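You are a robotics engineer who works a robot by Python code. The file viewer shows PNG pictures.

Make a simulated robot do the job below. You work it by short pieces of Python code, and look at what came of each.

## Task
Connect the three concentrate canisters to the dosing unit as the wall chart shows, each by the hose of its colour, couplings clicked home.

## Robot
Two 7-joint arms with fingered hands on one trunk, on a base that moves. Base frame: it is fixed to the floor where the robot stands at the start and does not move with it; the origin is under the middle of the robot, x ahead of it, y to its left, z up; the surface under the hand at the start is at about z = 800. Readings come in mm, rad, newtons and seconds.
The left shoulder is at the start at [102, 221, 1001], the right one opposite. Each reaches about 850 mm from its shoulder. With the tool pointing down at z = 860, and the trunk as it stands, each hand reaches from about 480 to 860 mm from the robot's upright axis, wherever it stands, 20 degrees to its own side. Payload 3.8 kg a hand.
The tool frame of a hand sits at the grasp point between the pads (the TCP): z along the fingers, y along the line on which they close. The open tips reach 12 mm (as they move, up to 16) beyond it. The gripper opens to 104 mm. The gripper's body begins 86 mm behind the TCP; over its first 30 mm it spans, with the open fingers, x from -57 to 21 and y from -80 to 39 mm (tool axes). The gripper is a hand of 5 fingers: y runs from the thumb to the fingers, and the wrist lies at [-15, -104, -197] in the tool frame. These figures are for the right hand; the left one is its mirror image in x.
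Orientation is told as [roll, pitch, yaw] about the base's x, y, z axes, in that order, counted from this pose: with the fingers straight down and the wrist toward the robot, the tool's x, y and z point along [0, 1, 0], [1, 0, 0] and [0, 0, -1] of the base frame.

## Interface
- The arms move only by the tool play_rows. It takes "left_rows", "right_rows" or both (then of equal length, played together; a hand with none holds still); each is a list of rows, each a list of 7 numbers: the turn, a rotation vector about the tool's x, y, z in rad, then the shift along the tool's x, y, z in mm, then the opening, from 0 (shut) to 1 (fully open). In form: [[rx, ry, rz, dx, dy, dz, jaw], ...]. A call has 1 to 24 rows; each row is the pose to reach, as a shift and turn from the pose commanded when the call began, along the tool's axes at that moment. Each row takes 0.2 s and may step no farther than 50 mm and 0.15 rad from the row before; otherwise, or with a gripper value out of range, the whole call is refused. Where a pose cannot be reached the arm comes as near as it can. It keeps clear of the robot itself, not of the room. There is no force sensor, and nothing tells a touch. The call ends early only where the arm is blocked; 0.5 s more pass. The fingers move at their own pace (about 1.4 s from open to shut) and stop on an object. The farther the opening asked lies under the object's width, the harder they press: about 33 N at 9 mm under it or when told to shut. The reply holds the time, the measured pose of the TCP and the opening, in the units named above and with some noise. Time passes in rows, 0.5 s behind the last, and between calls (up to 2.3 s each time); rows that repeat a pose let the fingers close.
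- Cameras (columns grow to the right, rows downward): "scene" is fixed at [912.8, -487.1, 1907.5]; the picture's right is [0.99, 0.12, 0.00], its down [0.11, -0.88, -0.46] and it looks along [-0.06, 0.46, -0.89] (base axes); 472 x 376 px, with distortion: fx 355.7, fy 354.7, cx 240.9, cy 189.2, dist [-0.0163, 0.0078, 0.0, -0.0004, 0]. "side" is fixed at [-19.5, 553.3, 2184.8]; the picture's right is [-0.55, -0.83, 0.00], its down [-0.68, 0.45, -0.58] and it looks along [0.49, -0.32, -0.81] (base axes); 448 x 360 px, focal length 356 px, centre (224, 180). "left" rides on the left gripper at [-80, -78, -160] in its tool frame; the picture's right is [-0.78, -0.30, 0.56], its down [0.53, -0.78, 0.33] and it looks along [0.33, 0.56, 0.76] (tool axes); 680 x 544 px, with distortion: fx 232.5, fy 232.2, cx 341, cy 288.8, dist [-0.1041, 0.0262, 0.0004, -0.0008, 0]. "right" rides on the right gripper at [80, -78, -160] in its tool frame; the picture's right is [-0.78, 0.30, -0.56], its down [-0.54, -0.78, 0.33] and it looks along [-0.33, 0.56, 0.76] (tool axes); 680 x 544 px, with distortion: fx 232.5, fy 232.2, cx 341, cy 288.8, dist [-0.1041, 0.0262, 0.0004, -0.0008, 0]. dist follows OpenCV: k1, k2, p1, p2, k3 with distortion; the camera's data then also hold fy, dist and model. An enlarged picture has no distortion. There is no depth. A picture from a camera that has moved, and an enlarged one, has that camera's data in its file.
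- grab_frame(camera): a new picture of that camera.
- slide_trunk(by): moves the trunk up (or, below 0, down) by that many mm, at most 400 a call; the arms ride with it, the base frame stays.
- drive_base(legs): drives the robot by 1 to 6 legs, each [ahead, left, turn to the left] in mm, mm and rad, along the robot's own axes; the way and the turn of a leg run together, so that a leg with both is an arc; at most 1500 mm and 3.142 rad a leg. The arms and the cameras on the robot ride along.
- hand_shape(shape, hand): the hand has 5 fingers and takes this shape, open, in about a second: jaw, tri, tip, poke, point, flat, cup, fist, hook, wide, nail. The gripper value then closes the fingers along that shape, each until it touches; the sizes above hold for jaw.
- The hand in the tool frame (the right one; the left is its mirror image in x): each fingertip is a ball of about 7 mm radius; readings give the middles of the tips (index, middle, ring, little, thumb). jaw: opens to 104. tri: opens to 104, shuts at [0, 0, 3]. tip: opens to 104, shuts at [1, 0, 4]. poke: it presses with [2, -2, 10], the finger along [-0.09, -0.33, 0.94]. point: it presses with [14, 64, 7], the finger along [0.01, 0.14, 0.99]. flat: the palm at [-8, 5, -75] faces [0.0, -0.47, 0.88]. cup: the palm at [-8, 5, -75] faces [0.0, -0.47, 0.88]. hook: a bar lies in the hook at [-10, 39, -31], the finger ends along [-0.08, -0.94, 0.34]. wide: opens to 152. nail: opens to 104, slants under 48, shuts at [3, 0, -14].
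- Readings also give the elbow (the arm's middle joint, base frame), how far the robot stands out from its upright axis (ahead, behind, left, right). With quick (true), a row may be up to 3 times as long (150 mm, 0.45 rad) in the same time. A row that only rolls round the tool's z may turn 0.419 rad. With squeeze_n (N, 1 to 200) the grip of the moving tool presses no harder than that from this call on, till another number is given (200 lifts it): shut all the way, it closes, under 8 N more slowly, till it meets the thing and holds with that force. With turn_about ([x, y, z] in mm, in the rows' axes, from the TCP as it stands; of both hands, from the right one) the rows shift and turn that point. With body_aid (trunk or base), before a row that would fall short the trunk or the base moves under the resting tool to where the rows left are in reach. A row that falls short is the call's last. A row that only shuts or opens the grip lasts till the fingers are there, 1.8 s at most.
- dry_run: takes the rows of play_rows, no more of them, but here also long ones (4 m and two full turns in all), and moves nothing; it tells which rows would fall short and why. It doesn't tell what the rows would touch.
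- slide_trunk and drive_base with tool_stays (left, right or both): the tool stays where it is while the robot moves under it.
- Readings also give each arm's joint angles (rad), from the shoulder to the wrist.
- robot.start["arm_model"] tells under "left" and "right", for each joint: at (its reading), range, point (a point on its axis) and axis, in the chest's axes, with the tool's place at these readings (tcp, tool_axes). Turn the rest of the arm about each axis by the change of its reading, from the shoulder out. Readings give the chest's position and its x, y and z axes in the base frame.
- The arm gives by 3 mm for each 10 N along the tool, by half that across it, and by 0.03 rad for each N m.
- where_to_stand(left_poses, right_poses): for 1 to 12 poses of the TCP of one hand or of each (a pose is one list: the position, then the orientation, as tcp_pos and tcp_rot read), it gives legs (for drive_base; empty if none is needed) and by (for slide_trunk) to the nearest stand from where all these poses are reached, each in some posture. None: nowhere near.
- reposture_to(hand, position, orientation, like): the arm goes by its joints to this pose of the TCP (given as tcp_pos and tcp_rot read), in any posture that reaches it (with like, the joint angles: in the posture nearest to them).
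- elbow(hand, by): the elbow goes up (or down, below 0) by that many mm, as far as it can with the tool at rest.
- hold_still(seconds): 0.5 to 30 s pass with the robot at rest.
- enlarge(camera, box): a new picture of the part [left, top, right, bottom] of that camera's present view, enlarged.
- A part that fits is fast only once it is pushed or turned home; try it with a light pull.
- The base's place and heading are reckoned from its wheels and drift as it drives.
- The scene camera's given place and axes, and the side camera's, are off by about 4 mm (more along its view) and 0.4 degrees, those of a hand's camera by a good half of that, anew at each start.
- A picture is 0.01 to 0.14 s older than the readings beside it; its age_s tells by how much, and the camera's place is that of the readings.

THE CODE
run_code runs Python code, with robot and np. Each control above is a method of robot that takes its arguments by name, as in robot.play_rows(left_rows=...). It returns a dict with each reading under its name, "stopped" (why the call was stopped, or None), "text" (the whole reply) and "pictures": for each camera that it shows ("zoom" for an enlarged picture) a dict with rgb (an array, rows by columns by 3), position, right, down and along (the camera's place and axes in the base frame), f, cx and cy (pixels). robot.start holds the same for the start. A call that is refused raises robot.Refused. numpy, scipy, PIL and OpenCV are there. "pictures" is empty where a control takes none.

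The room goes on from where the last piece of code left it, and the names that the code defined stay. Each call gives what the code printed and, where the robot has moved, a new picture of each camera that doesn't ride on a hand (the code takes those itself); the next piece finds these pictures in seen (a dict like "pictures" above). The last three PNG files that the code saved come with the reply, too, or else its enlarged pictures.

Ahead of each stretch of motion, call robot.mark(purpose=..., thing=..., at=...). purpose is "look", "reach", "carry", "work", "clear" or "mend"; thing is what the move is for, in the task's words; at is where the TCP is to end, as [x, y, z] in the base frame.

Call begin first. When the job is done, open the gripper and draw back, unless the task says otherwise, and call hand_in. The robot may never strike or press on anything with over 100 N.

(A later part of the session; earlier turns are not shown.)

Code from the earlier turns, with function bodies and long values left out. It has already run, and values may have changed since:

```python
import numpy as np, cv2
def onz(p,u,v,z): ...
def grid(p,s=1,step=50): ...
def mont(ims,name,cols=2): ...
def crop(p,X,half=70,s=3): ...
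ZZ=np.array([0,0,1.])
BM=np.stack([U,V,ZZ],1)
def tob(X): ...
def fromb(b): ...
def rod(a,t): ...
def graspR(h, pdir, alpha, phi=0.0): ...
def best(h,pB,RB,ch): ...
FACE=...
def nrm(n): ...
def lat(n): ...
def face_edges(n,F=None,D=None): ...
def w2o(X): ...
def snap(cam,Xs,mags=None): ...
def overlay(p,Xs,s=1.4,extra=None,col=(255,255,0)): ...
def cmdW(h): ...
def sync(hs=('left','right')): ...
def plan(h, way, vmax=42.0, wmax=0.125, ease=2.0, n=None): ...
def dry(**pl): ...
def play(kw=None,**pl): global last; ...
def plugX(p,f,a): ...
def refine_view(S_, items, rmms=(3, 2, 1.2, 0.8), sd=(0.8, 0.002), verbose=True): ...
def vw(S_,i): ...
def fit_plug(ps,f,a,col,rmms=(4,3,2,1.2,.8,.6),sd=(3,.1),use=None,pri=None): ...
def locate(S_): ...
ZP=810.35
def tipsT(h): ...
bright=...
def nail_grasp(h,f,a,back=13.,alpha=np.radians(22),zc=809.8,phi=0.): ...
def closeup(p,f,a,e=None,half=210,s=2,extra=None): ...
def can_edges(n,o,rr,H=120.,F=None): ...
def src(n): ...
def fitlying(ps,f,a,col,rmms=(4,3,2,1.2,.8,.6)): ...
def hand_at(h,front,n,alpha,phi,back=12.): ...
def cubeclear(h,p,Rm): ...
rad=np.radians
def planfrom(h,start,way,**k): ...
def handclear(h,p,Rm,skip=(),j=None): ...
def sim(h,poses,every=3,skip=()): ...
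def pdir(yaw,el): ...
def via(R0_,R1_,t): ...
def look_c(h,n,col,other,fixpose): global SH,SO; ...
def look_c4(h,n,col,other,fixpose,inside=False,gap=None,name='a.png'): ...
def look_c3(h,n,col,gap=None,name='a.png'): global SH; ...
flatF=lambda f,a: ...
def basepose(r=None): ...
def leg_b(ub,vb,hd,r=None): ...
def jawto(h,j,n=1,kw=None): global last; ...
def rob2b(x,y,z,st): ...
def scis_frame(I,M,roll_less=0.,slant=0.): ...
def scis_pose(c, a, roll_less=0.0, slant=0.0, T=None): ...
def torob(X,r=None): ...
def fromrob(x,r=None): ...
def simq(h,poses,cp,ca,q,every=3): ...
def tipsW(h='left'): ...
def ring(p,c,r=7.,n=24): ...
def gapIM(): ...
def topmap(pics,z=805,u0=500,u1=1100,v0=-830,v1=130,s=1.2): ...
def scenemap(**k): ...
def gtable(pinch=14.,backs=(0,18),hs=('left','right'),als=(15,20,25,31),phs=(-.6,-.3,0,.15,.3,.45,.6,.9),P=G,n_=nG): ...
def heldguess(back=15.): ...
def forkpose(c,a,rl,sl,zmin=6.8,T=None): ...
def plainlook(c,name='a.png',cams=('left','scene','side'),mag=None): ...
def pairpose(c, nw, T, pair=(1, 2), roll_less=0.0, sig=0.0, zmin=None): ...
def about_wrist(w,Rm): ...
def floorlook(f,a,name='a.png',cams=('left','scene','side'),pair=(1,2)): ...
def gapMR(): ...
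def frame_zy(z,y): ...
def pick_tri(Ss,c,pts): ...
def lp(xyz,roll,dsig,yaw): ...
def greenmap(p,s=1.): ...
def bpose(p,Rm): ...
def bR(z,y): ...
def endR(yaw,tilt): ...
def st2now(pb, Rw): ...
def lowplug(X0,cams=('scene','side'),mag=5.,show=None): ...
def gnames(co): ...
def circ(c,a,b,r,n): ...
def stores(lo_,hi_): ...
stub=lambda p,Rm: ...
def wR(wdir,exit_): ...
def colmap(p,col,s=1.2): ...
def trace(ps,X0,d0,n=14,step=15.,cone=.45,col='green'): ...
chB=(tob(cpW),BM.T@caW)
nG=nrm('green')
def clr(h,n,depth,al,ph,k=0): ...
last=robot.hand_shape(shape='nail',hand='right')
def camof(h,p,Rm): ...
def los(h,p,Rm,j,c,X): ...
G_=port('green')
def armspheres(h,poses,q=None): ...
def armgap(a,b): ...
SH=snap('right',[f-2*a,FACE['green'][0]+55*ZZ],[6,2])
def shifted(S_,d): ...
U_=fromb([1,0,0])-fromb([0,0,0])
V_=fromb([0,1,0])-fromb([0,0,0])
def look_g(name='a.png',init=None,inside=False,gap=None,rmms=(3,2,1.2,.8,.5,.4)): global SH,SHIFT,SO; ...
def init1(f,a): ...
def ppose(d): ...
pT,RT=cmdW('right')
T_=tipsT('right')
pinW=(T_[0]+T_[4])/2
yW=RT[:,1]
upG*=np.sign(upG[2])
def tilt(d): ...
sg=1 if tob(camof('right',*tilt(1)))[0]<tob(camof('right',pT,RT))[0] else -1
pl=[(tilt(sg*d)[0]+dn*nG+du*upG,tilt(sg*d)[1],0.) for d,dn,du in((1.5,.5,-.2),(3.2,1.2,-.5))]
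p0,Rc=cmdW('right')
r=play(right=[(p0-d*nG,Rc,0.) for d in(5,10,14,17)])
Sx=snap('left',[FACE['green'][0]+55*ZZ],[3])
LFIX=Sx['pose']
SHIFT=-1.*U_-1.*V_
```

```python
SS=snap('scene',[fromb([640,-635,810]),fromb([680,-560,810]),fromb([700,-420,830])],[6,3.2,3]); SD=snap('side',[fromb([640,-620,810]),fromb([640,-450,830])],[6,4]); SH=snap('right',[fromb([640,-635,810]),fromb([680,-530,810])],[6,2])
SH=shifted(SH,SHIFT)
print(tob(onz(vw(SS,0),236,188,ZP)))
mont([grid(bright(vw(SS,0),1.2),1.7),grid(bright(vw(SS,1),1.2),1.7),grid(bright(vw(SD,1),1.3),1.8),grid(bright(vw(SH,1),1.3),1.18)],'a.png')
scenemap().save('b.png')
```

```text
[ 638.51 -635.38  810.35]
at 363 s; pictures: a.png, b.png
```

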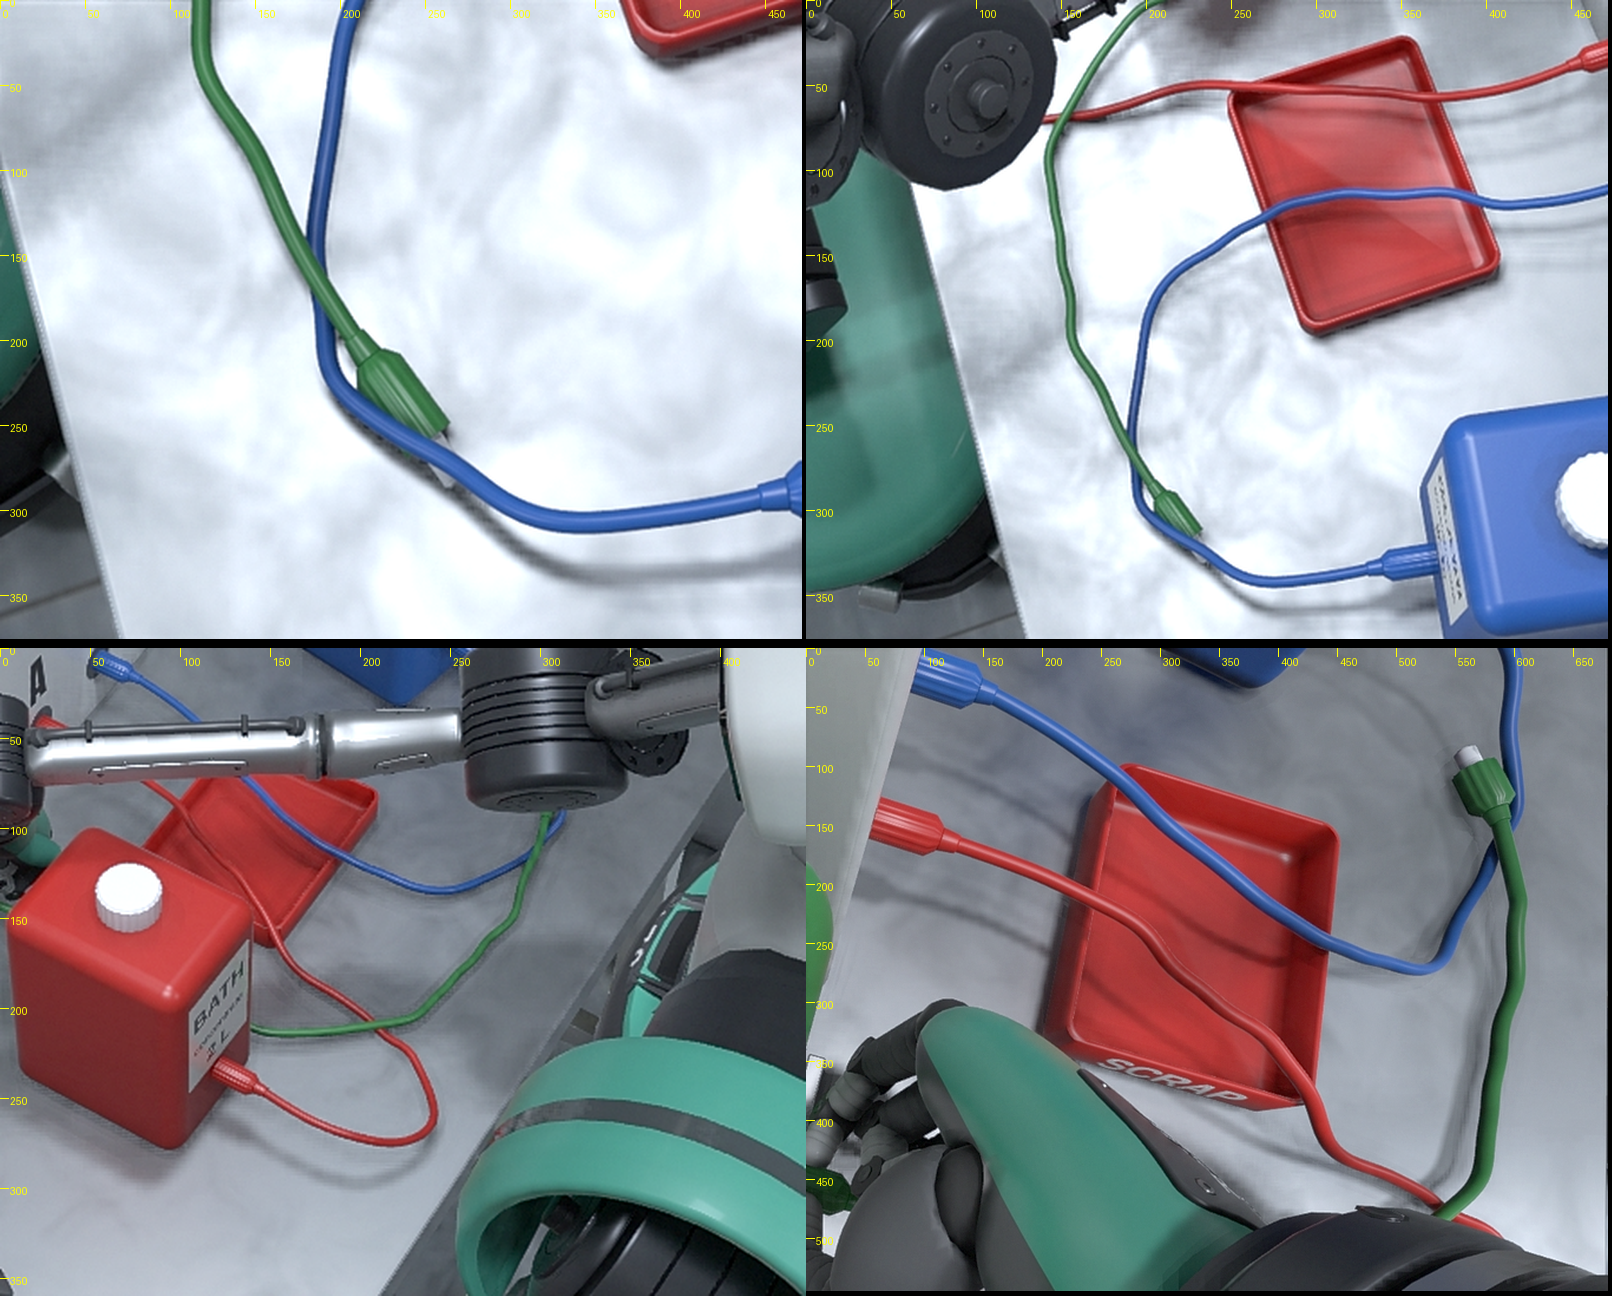

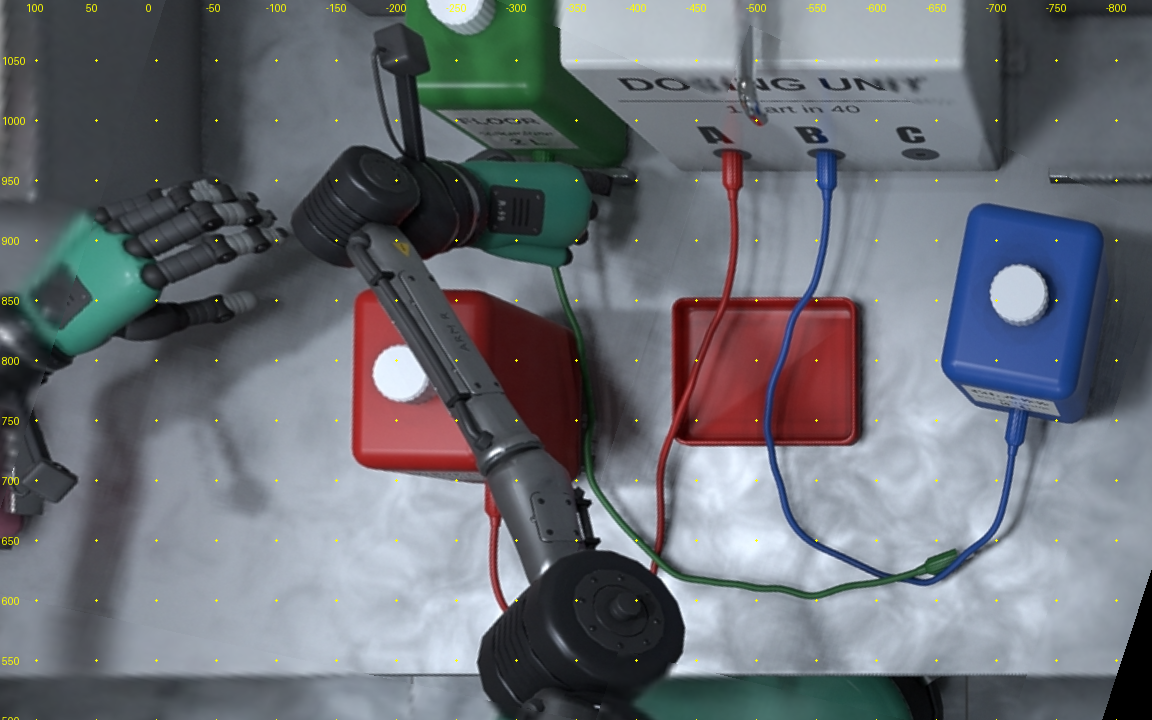

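```python
S2=snap('right',[fromb([640,-650,810]),FACE['blue'][0]+30*ZZ],[6,3]); S2=shifted(S2,SHIFT); S3=snap('left',[fromb([640,-650,810])],[6]); S3['pose']=LFIX
fC,aC=fitlying([vw(SS,0),vw(S2,0)],fromb([637,-666,ZP]),pdir(-70,0),'green',rmms=(4,3,2,1.2,.8))
ps=[vw(SS,1),vw(SH,1),vw(S2,1)]
XB=trace([vw(SS,1),vw(S2,-1),vw(S3,0)],FACE['blue'][0]-37*nrm('blue'),-nrm('blue'),n=30,step=10.,col='blue'); lC=np.cross(ZZ,aC)
print(np.c_[tob(XB),(XB-fC)@aC,(XB-fC)@lC].round().tolist())
mont([overlay(bright(vw(S_,0),1.3),np.vstack([plugX(vw(S_,0),fC,aC),XB]),s) for S_,s in((SS,1.7),(S2,1.2),(S3,1.2))],'a.png',3)
for pos,yw in(([631,-651],-70),([655,-640],-55),([670,-628],-45),([680,-618],-30),([690,-612],-15)):
    out=[]
    for al in(10,20,28):
        a_=pdir(yw,0); p,Rm=nail_grasp('right',fromb(pos+[ZP])+16*a_,a_,16,rad(al)); b=best('right',tob(p),BM.T@Rm,chB)
        out.append(None if b is None else (round(b[0],2),b[1].round(2).tolist(),round(b[2][0]),handclear('right',p,Rm,('bench',),.24)[:2],round(cubeclear('right',p,Rm)[0])))
    print(pos,yw); [print('    ',o) for o in out]
```

```text
plug fit n [51, 29] med 0.19 sd [0.13 0.16 0.16 0.48 0.36]
    green front [ 635.9  -669.26  810.35] yaw -70.3
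[[716.0, -718.0, 852.0, 73.0, 59.0], [706.0, -717.0, 851.0, 69.0, 50.0], [697.0, -715.0, 849.0, 64.0, 42.0], [687.0, -713.0, 847.0, 58.0, 34.0], [678.0, -711.0, 845.0, 53.0, 25.0], [669.0, -708.0, 842.0, 47.0, 18.0], [660.0, -703.0, 839.0, 40.0, 12.0], [653.0, -697.0, 836.0, 32.0, 7.0], [647.0, -690.0, 832.0, 23.0, 4.0], [642.0, -682.0, 828.0, 14.0, 1.0], [637.0, -675.0, 824.0, 5.0, -1.0], [630.0, -667.0, 822.0, -4.0, -5.0], [624.0, -660.0, 819.0, -13.0, -8.0], [618.0, -652.0, 818.0, -22.0, -11.0], [615.0, -643.0, 815.0, -32.0, -11.0], [616.0, -633.0, 815.0, -41.0, -7.0], [616.0, -623.0, 816.0, -50.0, -3.0], [620.0, -614.0, 819.0, -57.0, 3.0], [622.0, -607.0, 825.0, -64.0, 8.0], [626.0, -599.0, 830.0, -70.0, 14.0], [630.0, -591.0, 835.0, -75.0, 21.0], [634.0, -583.0, 839.0, -82.0, 28.0], [639.0, -574.0, 841.0, -89.0, 35.0], [642.0, -565.0, 844.0, -96.0, 41.0], [647.0, -557.0, 848.0, -101.0, 48.0], [653.0, -551.0, 853.0, -105.0, 56.0], [659.0, -547.0, 860.0, -107.0, 63.0], [667.0, -544.0, 866.0, -108.0, 71.0], [675.0, -542.0, 871.0, -107.0, 80.0], [685.0, -541.0, 874.0, -104.0, 89.0], [694.0, -539.0, 877.0, -103.0, 99.0]]
[631, -651] -70
     None
     (np.float64(0.42), [0.09, -0.25, 0.43, 1.68, -0.94, -1.88, 2.4], 85, (44, 'blue'), 49)
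     (np.float64(0.54), [0.04, -0.24, 0.35, 1.67, -0.98, -1.84, 2.54], 79, (60, 'tray'), 70)
[655, -640] -55
     None
     None
     (np.float64(0.76), [-0.04, -0.17, 0.22, 1.72, -0.93, -1.76, 2.44], 80, (40, 'tray'), 83)
[670, -628] -45
     (np.float64(0.02), [0.25, 0.81, -0.65, 1.69, 0.51, -2.0, 2.98], 88, (23, 'tray'), 54)
     None
     (np.float64(0.97), [-0.09, -0.11, 0.12, 1.75, -0.88, -1.71, 2.38], 82, (24, 'tray'), 100)
[680, -618] -30
     (np.float64(0.84), [-0.02, -0.12, 0.19, 1.76, -0.78, -1.75, 1.91], 92, (21, 'tray'), 89)
     (np.float64(1.06), [-0.13, -0.03, 0.07, 1.82, -0.74, -1.69, 2.13], 92, (21, 'tray'), 106)
     (np.float64(1.29), [-0.19, -0.02, 0.03, 1.84, -0.8, -1.6, 2.27], 84, (22, 'tray'), 123)
[690, -612] -15
     (np.float64(1.16), [-0.11, -0.03, 0.1, 1.83, -0.68, -1.66, 1.78], 96, (21, 'tray'), 119)
     (np.float64(1.45), [-0.21, 0.08, 0.01, 1.89, -0.64, -1.57, 2.01], 94, (22, 'tray'), 129)
     (np.float64(1.74), [-0.28, 0.12, -0.04, 1.91, -0.68, -1.48, 2.17], 84, (23, 'tray'), 141)
at 363 s; pictures: none, as the robot has not moved
```

```python
mont([overlay(bright(crop(vw(SS,0),fC-15*aC,100,4),1.2),np.vstack([plugX(vw(SS,0),fC,aC),XB]),1),overlay(bright(crop(vw(S2,0),fC-15*aC,200,2),1.5),np.vstack([plugX(vw(S2,0),fC,aC),XB]),1),overlay(bright(vw(S3,0),1.5),np.vstack([plugX(vw(S3,0),fC,aC),XB]),1.1)],'c.png',3)
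sync(['right']); pr0,Rr0=cmdW('right')
for al in(20,25,30):
    pV,RV=nail_grasp('right',fC,aC,20,rad(al))
    way=[(pr0+150*ZZ,Rr0,.24),(fromb([820,-470,1000]),via(Rr0,RV,.3),.2),(fromb([680,-590,930]),via(Rr0,RV,.8),.15),(pV+35*ZZ,RV,.12),(pV+8*ZZ,RV,.12)]
    pl=plan('right',way,n=22); print(al); r=dry(right=pl)
sim('right',pl,3,('bench',))
```

```text
20
dry: [22] right hand would fall short: row 10, 11, 12, 13, 14, 15, 16, 17, 18, 19, 20, 21, 22 (row 10: joint 6, 7 at its end (1 is at the shoulder); short by 9.0 mm and 0.017 rad; another posture of the arm reaches the last pose; with body_aid the robot looks for a place from which the rows are in reach)
right fingertips at the last pose, as now bent (base frame): [[829.0, -333.0, 819.0], [820.0, -305.0, 857.0], [808.0, -291.0, 858.0], [800.0, -281.0, 858.0], [845.0, -315.0, 819.0]]
25
dry: [22] right hand would fall short: row 10, 11, 12, 13, 14, 15, 16, 17, 18, 19, 20, 21, 22 (row 10: joint 6, 7 at its end (1 is at the shoulder); short by 13.0 mm and 0.035 rad; another posture of the arm reaches the last pose; with body_aid the robot looks for a place from which the rows are in reach)
right fingertips at the last pose, as now bent (base frame): [[829.0, -333.0, 819.0], [818.0, -302.0, 855.0], [806.0, -289.0, 854.0], [798.0, -279.0, 853.0], [845.0, -315.0, 819.0]]
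30
dry: [22] right hand would fall short: row 10, 11, 12, 13, 14, 15, 16, 17, 18, 19, 20, 21, 22 (row 10: joint 6, 7 at its end (1 is at the shoulder); short by 21.0 mm and 0.035 rad; another posture of the arm reaches the last pose; with body_aid the robot looks for a place from which the rows are in reach)
right fingertips at the last pose, as now bent (base frame): [[829.0, -333.0, 819.0], [816.0, -300.0, 852.0], [804.0, -287.0, 850.0], [796.0, -277.0, 848.0], [845.0, -315.0, 819.0]]
0 [ 949. -341.  849.] j0.01 e0.0 q [ 0.83  0.07 -0.73  0.93  0.14 -1.47  2.47] lim0.47 elb [ 580. -476. 1083.] arm 25 red hand (2, 'green', 5)
1 [ 949. -341.  875.] j0.04 e0.0 q [ 0.84  0.09 -0.71  1.01  0.15 -1.55  2.46] lim0.46 elb [ 582. -482. 1085.] arm 43 red hand (2, 'green', 5)
2 [ 949. -341.  911.] j0.08 e0.0 q [ 0.86  0.11 -0.7   1.1   0.16 -1.64  2.45] lim0.37 elb [ 586. -487. 1090.] arm 71 red hand (2, 'green', 5)
3 [ 949. -341.  946.] j0.13 e0.0 q [ 0.89  0.12 -0.68  1.16  0.18 -1.73  2.43] lim0.28 elb [ 592. -490. 1098.] arm 102 red hand (4, 'green', 1)
6 [ 913. -378.  996.] j0.22 e0.0 q [ 0.87  0.19 -0.65  1.39  0.16 -2.    2.52] lim0.01 elb [ 588. -512. 1094.] arm 131 red hand (52, 'unit', 2)
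9 [ 838. -453. 1000.] j0.20 e14.3 q [ 1.05  0.69 -1.1   1.75  0.78 -2.01  3.  ] lim0.00 elb [ 579. -641. 1157.] arm 138 redcap hand (87, 'red', 5)
10 [ 812. -477. 1000.] j0.20 e43.4 q [ 0.99  0.79 -1.05  1.83  0.78 -2.01  3.  ] lim0.00 elb [ 559. -665. 1155.] arm 149 redcap hand (100, 'red', 5)
11 [ 786. -499.  995.] j0.19 e76.5 q [ 0.87  0.87 -0.96  1.89  0.76 -2.01  3.  ] lim0.00 elb [ 535. -685. 1146.] arm 149 spout hand (115, 'red', 5)
12 [ 760. -520.  985.] j0.18 e104.8 q [ 0.67  0.93 -0.79  1.96  0.69 -2.01  3.  ] lim0.00 elb [ 501. -701. 1129.] arm 151 spout hand (131, 'red', 5)
13 [ 734. -541.  972.] j0.17 e126.5 q [ 0.38  0.93 -0.56  2.04  0.56 -2.01  3.  ] lim0.00 elb [ 458. -707. 1104.] arm 167 red hand (124, 'blue', 2)
14 [ 710. -561.  956.] j0.16 e140.9 q [ 0.1   0.85 -0.35  2.09  0.37 -2.01  3.  ] lim0.00 elb [ 411. -698. 1074.] arm 154 blue hand (123, 'blue', 2)
15 [ 689. -580.  939.] j0.15 e147.8 q [-0.09  0.7  -0.22  2.11  0.14 -2.01  3.  ] lim0.00 elb [ 369. -673. 1044.] arm 151 blue hand (123, 'blue', 1)
18 [ 640. -643.  871.] j0.13 e0.0 q [ 0.03 -0.33  0.32  1.92 -1.12 -1.89  2.32] lim0.07 elb [ 377. -402.  993.] arm 127 red hand (87, 'tray', 5)
21 [ 631. -656.  804.] j0.12 e0.0 q [ 0.04 -0.31  0.4   1.7  -1.07 -1.79  2.53] lim0.09 elb [ 380. -410.  991.] arm 85 tray hand (64, 'tray', 16)
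at 363 s; pictures: scene, side
```

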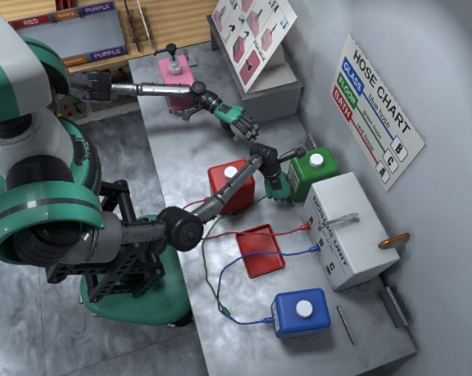

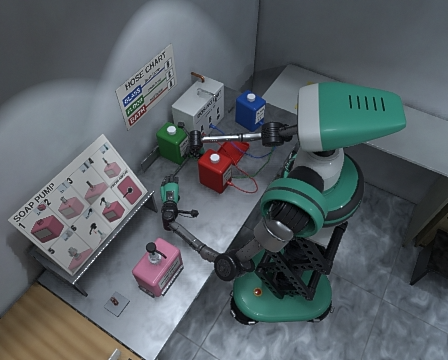

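```python
mont([overlay(bright(crop(vw(SS,0),fC-15*aC,100,4),1.2),np.vstack([plugX(vw(SS,0),fC,aC),XB]),1),overlay(bright(crop(vw(S2,0),fC-15*aC,200,2),1.5),np.vstack([plugX(vw(S2,0),fC,aC),XB]),1),overlay(bright(vw(S3,0),1.5),np.vstack([plugX(vw(S3,0),fC,aC),XB]),1.1)],'c.png',2)
print(last['text'][:2500])
```

```text
time_s: 362.9
left_tcp_pos: [836.5, 242.5, 884.0]
left_tcp_rot: [-0.004, -0.694, -0.529]
left_gripper_width: 76.6
left_shape: wide
left_fingertips: [[-6.3, 44.5, 4.5], [10.8, 46.1, 4.0], [27.2, 45.7, 0.6], [42.9, 46.7, -14.0], [-0.4, -44.4, 3.5]]
left_joint angles: [0.422, 0.541, -0.548, 1.283, 2.058, -0.726, -1.545]
left_elbow: [355.8, 274.6, 1042.4]
right_tcp_pos: [1002.9, 91.4, 839.7]
right_tcp_rot: [0.394, 0.421, -1.242]
right_gripper_width: 6.0
right_shape: nail
right_fingertips: [[4.5, 9.9, -12.9], [-8.4, -2.9, -57.9], [-25.4, -3.6, -65.4], [-36.9, -5.8, -70.2], [2.1, -14.3, -13.9]]
right_joint angles: [0.827, 0.061, -0.73, 0.906, 0.133, -1.449, 2.482]
right_elbow: [721.9, -182.4, 1085.0]
right joints allow a turn about the tool's z of: [0.698, -3.665]
trunk travel left (down, up): [-345.0, 112.0]
robot x, y, heading: [398.7, -106.0, 0.498]
stands out: [633.0, 372.0, 434.0, 349.0]
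chest position: [384.9, -113.6, 1273.9]
chest axes: [[0.8795, 0.4746, -0.0364], [-0.4749, 0.88, -0.0002], [0.0319, 0.0175, 0.9993]]
at 363 s; pictures: c.png
```

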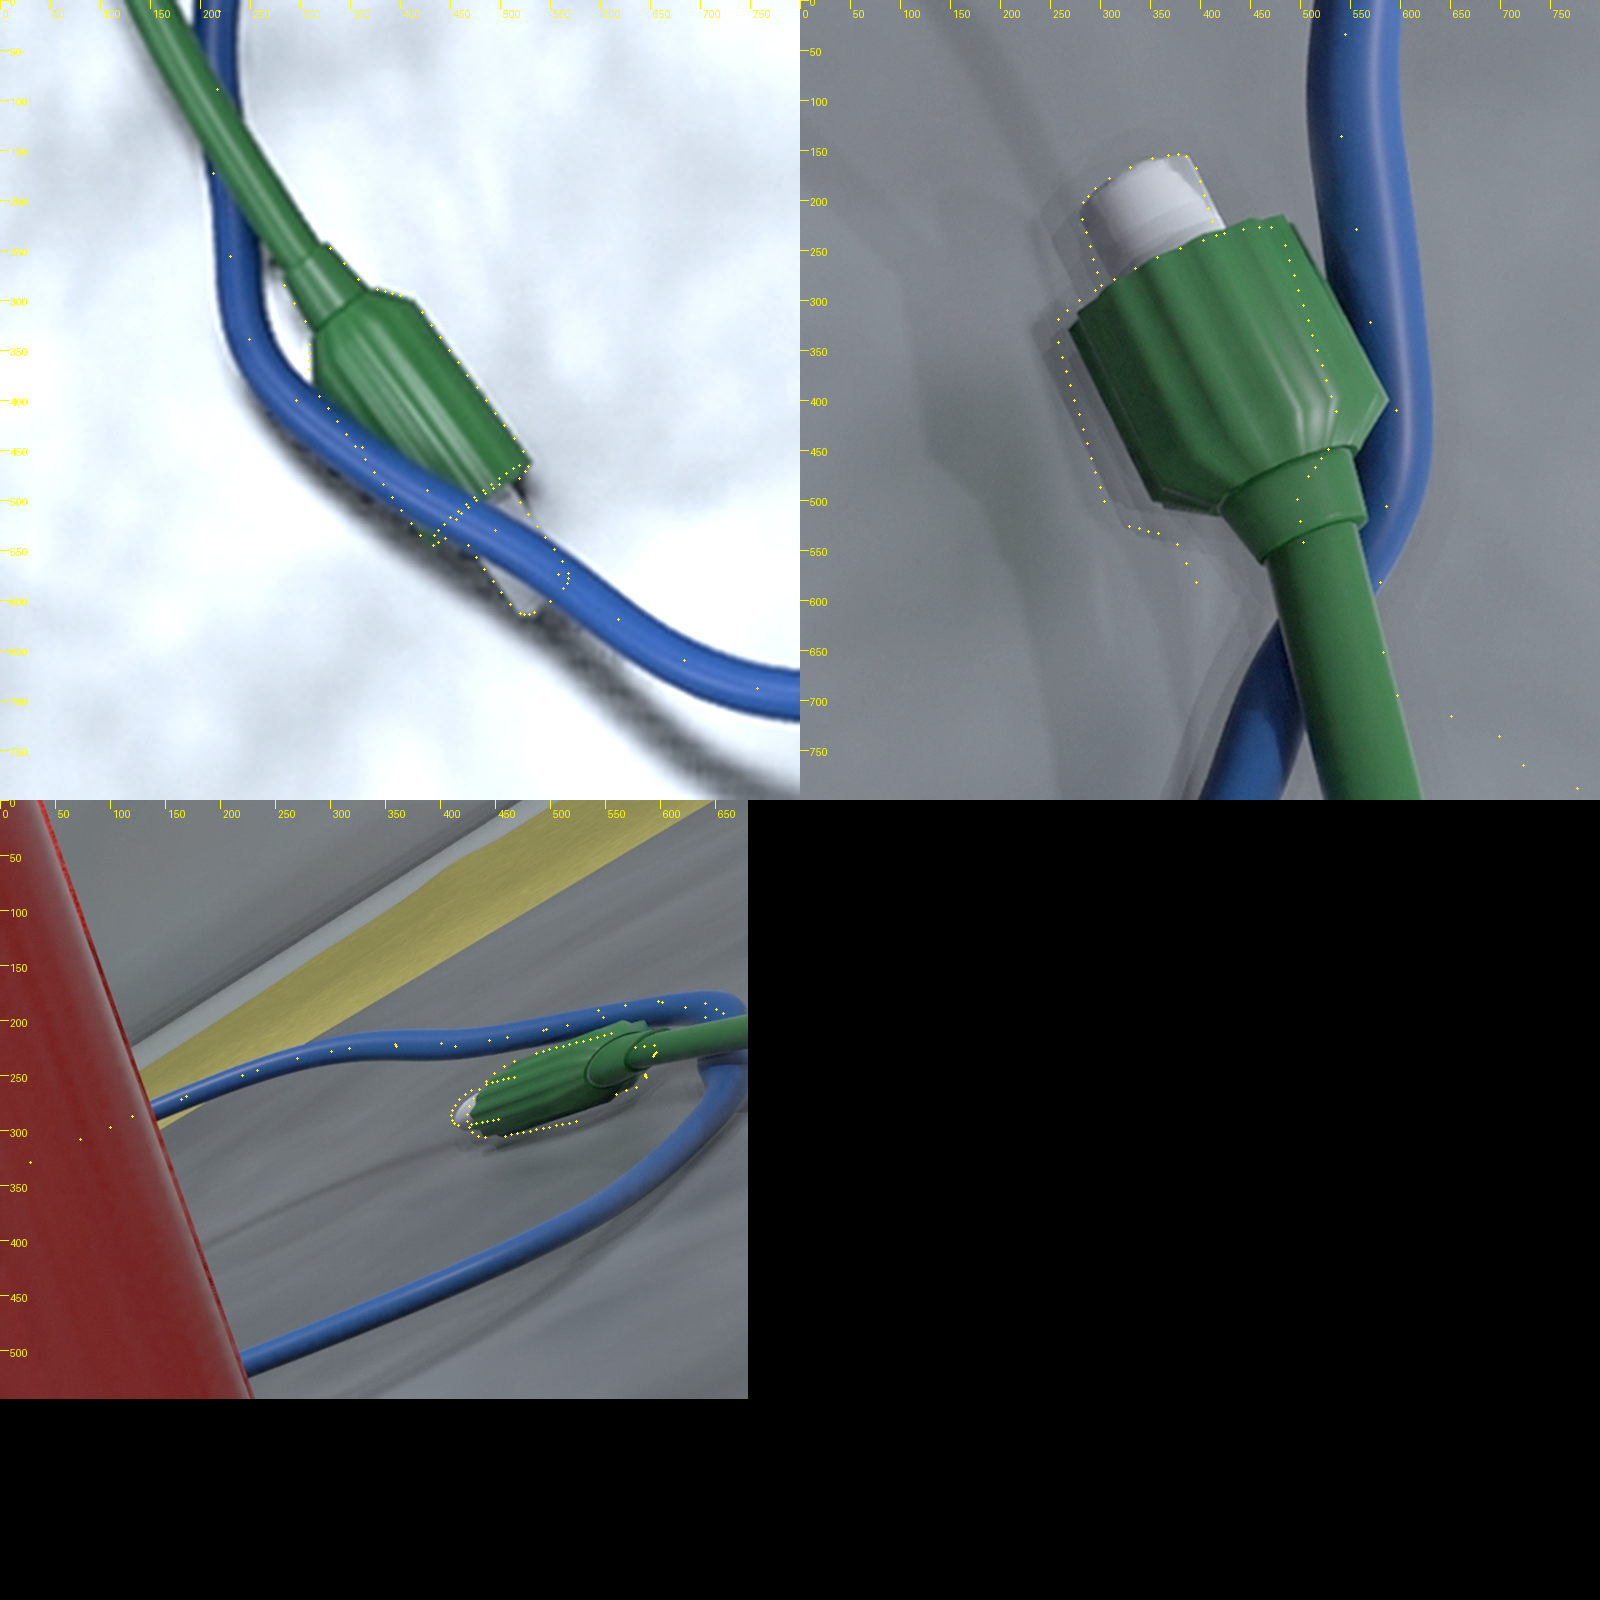

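```python
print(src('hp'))
sync(['right']); pr0,Rr0=cmdW('right'); JO=.7
def idx(j): return np.array([0.,7+51.5*j,2.5])
def pushpose(tipB,yw,al=25,ph=.33,j=JO):
    Rm=graspR('right',pdir(yw,0),rad(al),ph); return fromb(tipB)-Rm@idx(j),Rm,j
def seq(yw,al,ph,ywp,alp):
    S0=pushpose([603,-672,845],yw,al,ph)
    way=[(pr0+45*ZZ-10*nG,Rr0,.24),(fromb([890,-430,915]),via(Rr0,S0[1],.2),.3),(fromb([790,-535,905]),via(Rr0,S0[1],.55),.5),(fromb([690,-605,880]),via(Rr0,S0[1],.9),JO),S0]
    rest=[pushpose([603,-672,811],yw,al,ph),pushpose([690,-650,811],yw,al,ph),pushpose([640,-670,850],yw,al,ph)]
    a_=pdir(ywp,0); pg,Rg=nail_grasp('right',fromb([685,-632,ZP])+16*a_,a_,16,rad(alp))
    rest+=[(pg+40*ZZ,Rg,.24),(pg,Rg,.24),(pg+40*ZZ,Rg,0.)]
    for fr,yy,tl,pp in(([790,-625,880],-15,30,.2),([880,-640,870],-3,31,.3),([956,-645,852.4],0,32,.3)):
        rest.append((*hand_at('right',fromb(fr),pdir(yy,0),rad(tl),pp,16.),0.))
    return way,rest
for args in((-15,25,.33,-40,27),(-15,30,.33,-50,28),(0,25,.33,-40,27),(-25,30,.25,-40,27)):
    way,rest=seq(*args); pl=plan('right',way,n=13)+rest; print(args); r=dry(right=pl)
way,rest=seq(-15,25,.33,-40,27); sim('right',plan('right',way,n=13)+rest,1,('bench',))
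```

```text
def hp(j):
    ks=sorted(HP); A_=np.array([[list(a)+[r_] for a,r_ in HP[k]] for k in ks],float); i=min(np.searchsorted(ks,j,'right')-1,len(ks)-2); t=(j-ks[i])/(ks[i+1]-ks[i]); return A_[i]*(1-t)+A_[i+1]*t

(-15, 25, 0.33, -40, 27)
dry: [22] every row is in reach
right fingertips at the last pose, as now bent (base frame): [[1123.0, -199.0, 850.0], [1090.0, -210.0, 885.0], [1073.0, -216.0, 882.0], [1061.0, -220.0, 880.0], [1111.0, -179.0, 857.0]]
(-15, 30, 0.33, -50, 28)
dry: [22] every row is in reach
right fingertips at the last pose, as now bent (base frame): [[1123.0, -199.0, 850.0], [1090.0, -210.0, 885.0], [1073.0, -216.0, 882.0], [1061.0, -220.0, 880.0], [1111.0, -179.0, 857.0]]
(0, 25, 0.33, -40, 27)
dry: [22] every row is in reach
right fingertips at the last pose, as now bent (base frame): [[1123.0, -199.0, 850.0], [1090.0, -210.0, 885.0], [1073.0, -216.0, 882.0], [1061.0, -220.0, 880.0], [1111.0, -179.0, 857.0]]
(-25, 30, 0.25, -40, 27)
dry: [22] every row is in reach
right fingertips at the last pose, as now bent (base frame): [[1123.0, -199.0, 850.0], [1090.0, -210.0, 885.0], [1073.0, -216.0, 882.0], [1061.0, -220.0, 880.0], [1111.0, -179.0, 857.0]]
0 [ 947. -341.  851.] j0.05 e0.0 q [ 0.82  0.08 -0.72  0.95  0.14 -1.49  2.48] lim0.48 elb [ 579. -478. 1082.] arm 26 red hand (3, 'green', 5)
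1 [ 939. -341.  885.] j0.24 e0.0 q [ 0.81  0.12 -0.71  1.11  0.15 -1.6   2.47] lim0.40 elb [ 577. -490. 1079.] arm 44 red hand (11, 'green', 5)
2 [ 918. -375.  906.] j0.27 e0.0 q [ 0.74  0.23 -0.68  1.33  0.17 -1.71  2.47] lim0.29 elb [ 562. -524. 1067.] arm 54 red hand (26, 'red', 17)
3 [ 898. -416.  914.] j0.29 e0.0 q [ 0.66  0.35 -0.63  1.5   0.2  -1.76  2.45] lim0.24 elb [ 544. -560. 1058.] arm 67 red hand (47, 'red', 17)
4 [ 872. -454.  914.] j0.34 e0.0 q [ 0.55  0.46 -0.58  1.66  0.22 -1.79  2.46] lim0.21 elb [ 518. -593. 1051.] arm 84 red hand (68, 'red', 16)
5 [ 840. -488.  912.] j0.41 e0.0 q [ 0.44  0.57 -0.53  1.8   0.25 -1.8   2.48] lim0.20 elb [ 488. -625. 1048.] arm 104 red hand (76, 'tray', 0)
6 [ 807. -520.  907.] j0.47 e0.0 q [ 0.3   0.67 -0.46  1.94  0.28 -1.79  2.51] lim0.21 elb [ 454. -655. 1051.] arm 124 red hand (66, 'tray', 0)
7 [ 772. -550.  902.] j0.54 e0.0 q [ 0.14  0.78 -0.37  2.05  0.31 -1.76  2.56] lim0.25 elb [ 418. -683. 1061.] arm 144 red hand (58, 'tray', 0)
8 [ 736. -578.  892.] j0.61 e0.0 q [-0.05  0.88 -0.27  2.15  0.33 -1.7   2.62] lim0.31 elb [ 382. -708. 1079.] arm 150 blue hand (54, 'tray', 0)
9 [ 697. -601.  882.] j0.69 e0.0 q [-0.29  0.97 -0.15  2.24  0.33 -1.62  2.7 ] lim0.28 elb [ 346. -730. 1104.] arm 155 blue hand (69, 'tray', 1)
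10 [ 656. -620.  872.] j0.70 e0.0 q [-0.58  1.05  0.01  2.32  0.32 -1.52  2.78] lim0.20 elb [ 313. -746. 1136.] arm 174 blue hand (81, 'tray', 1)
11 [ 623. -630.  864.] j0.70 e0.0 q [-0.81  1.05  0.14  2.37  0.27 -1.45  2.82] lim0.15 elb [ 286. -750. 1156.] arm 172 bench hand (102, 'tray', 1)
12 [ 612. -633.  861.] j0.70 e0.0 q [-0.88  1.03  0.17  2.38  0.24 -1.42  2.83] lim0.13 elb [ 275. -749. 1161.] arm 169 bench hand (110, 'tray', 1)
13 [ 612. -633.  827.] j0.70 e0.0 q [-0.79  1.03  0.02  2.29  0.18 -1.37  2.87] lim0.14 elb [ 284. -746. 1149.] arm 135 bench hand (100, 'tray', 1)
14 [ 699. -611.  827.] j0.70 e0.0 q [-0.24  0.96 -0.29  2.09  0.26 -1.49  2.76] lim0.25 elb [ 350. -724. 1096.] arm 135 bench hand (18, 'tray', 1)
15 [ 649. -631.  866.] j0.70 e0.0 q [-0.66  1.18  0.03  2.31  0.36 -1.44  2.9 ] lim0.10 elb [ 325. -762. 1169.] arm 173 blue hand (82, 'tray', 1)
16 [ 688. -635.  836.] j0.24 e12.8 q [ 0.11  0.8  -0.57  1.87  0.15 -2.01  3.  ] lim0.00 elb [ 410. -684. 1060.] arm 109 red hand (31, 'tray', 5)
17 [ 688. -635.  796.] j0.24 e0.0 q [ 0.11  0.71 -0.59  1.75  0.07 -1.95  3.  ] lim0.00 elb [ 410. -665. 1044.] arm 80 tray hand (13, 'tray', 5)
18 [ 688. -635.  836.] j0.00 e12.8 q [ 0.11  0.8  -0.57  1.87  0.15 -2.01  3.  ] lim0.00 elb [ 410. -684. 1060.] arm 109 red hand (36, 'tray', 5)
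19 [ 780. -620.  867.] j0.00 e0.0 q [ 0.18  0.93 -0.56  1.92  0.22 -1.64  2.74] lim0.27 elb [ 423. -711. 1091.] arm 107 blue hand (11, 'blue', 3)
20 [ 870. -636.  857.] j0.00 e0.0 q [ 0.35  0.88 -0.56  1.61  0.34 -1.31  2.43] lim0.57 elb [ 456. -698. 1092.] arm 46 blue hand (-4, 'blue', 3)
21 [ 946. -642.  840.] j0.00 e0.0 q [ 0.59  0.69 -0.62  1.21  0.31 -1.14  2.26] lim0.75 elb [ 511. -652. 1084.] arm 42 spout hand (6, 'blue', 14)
at 363 s; pictures: scene, side
```

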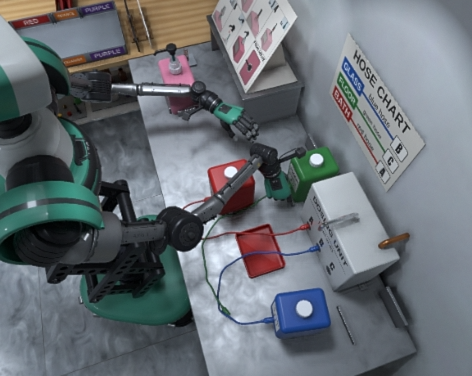

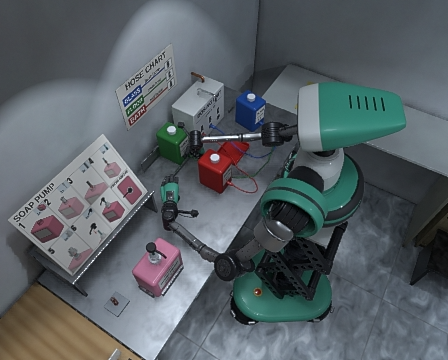

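```python
LY={}
sync(['right']); pr0,Rr0=cmdW('right')
hl=[(pr0+3.5*nG,Rr0,0.),(pr0+3.5*nG,Rr0,.24)]
YWP,ALP,PHP=-12,25,.33
S0=pushpose([604,-672,846],YWP,ALP,PHP)
way=[(pr0+40*ZZ-9*nG,Rr0,.24),(fromb([890,-430,918]),via(Rr0,S0[1],.2),.3),(fromb([790,-535,912]),via(Rr0,S0[1],.55),.5),(fromb([690,-605,890]),via(Rr0,S0[1],.9),JO),S0]
pl=hl+planfrom('right',hl[-1],way,vmax=40,ease=2.); print(len(pl),[handclear('right',p,Rm,('bench',),j)[:2] for p,Rm,j in pl]); r=dry(right=pl)
if 'every row' in r['text']:
    robot.mark(purpose='clear',thing='green coupling at the green canister; on to the free green coupling',at=[float(x) for x in w2o(S0[0])])
    r=play(right=pl); print(r['right_fingertips'],tob(tipsW('right')).round())
    Sx=snap('left',[G_-12*nG,FACE['green'][0]+55*ZZ],[6,3]); refine_view(Sx,[(1,'green')],rmms=(5,3,2,1.2,.8),sd=(2,.003))
    SR=snap('right',[fC-12*aC,FACE['blue'][0]+45*ZZ],[4,2.5]); SS=snap('scene',[G_,fC],[6,6]); SD=snap('side',[G_,fC],[6,6])
    mont([closeup(vw(Sx,0),G_,nG,None,160,3),closeup(vw(SS,0),G_,nG,None,60,8),overlay(bright(vw(SR,0),1.3),np.vstack([plugX(vw(SR,0),fC,aC)]),1.35),overlay(bright(vw(SR,-1),1.3),face_edges('blue')[0],1.35)],'a.png')
```

```text
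17 [(-2, 'green'), (-2, 'green'), (0, 'green'), (9, 'green'), (23, 'red'), (37, 'red'), (59, 'red'), (74, 'red'), (79, 'tray'), (72, 'tray'), (67, 'tray'), (60, 'blue'), (66, 'blue'), (80, 'tray'), (92, 'tray'), (107, 'tray'), (114, 'tray')]
dry: [17] every row is in reach
right fingertips at the last pose, as now bent (base frame): [[813.0, -329.0, 873.0], [783.0, -335.0, 911.0], [765.0, -337.0, 911.0], [752.0, -339.0, 911.0], [806.0, -307.0, 881.0]]
right t 367.6 bench [ 608.31 -632.48  863.36] err [-2.97  0.18  1.26] rot err mrad [-3.07 -4.83  0.7 ] w 73.7 q [-0.841, 0.742, 0.213, 2.4, 0.126, -1.433, 2.522] elbow [ 222.65 -703.19 1116.16]
chest [383.5, -115.3, 1274.8] [0.8796, 0.4745, -0.0344] ["right joints allow a turn about the tool's z of: [1.222, -6.283]"]
[[0.4, 43.1, 4.6], [-8.0, -2.6, -47.3], [-24.8, -7.0, -56.0], [-36.8, -8.8, -62.0], [0.2, -44.3, 3.4]] [[ 602. -672.  846.]
 [ 579. -637.  901.]
 [ 562. -629.  903.]
 [ 549. -625.  904.]
 [ 619. -591.  875.]]
left view shift [-0.98 -2.39  1.95] mrad [1.56 0.76 0.7 ] n 80 med px 0.06
at 368 s; pictures: scene, side, a.png
```

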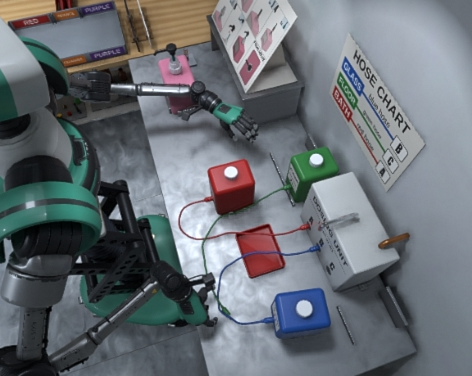

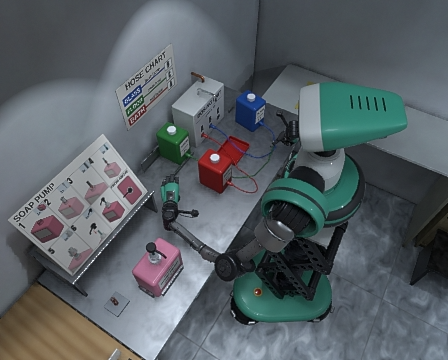

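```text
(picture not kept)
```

```python
refine_view(SR,[(1,'blue')],rmms=(6,4,3,2,1.2,.8),sd=(3,.003)); locate(SR)
fC2,aC2,ed=fit_plug([vw(SR,0),vw(SS,1),vw(SD,1)],fC,aC,'green',sd=(3,.2),rmms=(3,2,1.2,.8)); print(tob(fC2),tob(aC2)-tob(0*aC2))
def idx(j): return np.array([0.4,7+51.5*j,4.6])
def arcpt(psi,z=812.5):
    c,s=np.cos(rad(psi)),np.sin(rad(psi)); pt=np.array([600+33*c+131*s,-530+33*s-131*c]); hd=rad(-70+1.4*psi)
    return list(pt-14.85*np.array([-np.sin(hd),np.cos(hd)]))+[z]
rows=[pushpose(p_,YWP,ALP,PHP) for p_ in([604,-672,836],[605,-672,822],[608,-670,814],[614,-668,812.5])]+[pushpose(arcpt(p_),YWP,ALP,PHP) for p_ in(1,4.5,9,14,19,23.5,26.5,28)]
print([handclear('right',p,Rm,('bench',),j)[:2] for p,Rm,j in rows],[np.round(arcpt(p_)) for p_ in(0,14,28)]); r=dry(right=rows)
if 'every row' in r['text'] and np.linalg.norm(fC2-fC)<4:
    robot.mark(purpose='work',thing='free coupling of the green hose: slide it clear of the blue hose',at=[float(x) for x in w2o(rows[-1][0])])
    r=play(right=rows); print(r['right_fingertips'],tob(tipsW('right')).round())
    Xc=fromb([680,-630,810]); SR=snap('right',[Xc,FACE['blue'][0]+45*ZZ],[2.5,2.5]); SS=snap('scene',[Xc],[4.5]); SD=snap('side',[Xc],[6])
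    mont([grid(bright(vw(SS,0),1.2),1.9),grid(bright(vw(SD,0),1.4),2),grid(bright(vw(SR,0),1.3),1.35),grid(bright(vw(SR,-1),1.3),1.35)],'a.png')
```

```text
right view shift [-2.83 -0.9   1.08] mrad [-2.14 -0.34  3.72] n 80 med px 0.06
right located [ 605.58 -633.39  864.1 ] vs cmd [-5.7  -0.73  2.01] mrad [-3.49 -3.4  -2.03] vs reading [-2.73 -0.91  0.74]
plug fit n [54, 37, 30] med 0.63 sd [0.22 0.17 0.76 0.27 1.86]
[ 636.29 -670.35  809.16] [ 0.34 -0.93 -0.13]
[(111, 'tray'), (106, 'tray'), (101, 'tray'), (95, 'tray'), (88, 'tray'), (79, 'tray'), (69, 'tray'), (58, 'tray'), (47, 'tray'), (38, 'tray'), (33, 'tray'), (30, 'tray')] [array([ 619., -666.,  812.]), array([ 652., -659.,  812.]), array([ 683., -643.,  812.])]
dry: [12] every row is in reach
right fingertips at the last pose, as now bent (base frame): [[885.0, -292.0, 812.0], [851.0, -269.0, 868.0], [832.0, -270.0, 870.0], [818.0, -271.0, 871.0], [867.0, -212.0, 841.0]]
right t 370.3 bench [ 688.46 -602.53  829.56] err [-0.52  1.35 -0.68] rot err mrad [-0.12  4.22 -0.06] w 74.5 q [-0.358, 0.698, -0.108, 2.126, 0.091, -1.529, 2.489] elbow [ 307.27 -680.77 1054.06]
chest [385.0, -116.6, 1272.8] [0.8796, 0.4744, -0.0346] ["right joints allow a turn about the tool's z of: [1.222, -2.443]"]
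[[1.6, 44.8, 3.6], [-8.0, -2.6, -47.3], [-24.8, -7.0, -56.0], [-36.8, -8.8, -62.0], [0.2, -44.3, 3.4]] [[ 683. -644.  813.]
 [ 660. -607.  868.]
 [ 642. -599.  870.]
 [ 629. -595.  871.]
 [ 699. -561.  841.]]
at 370 s; pictures: scene, side, a.png
```

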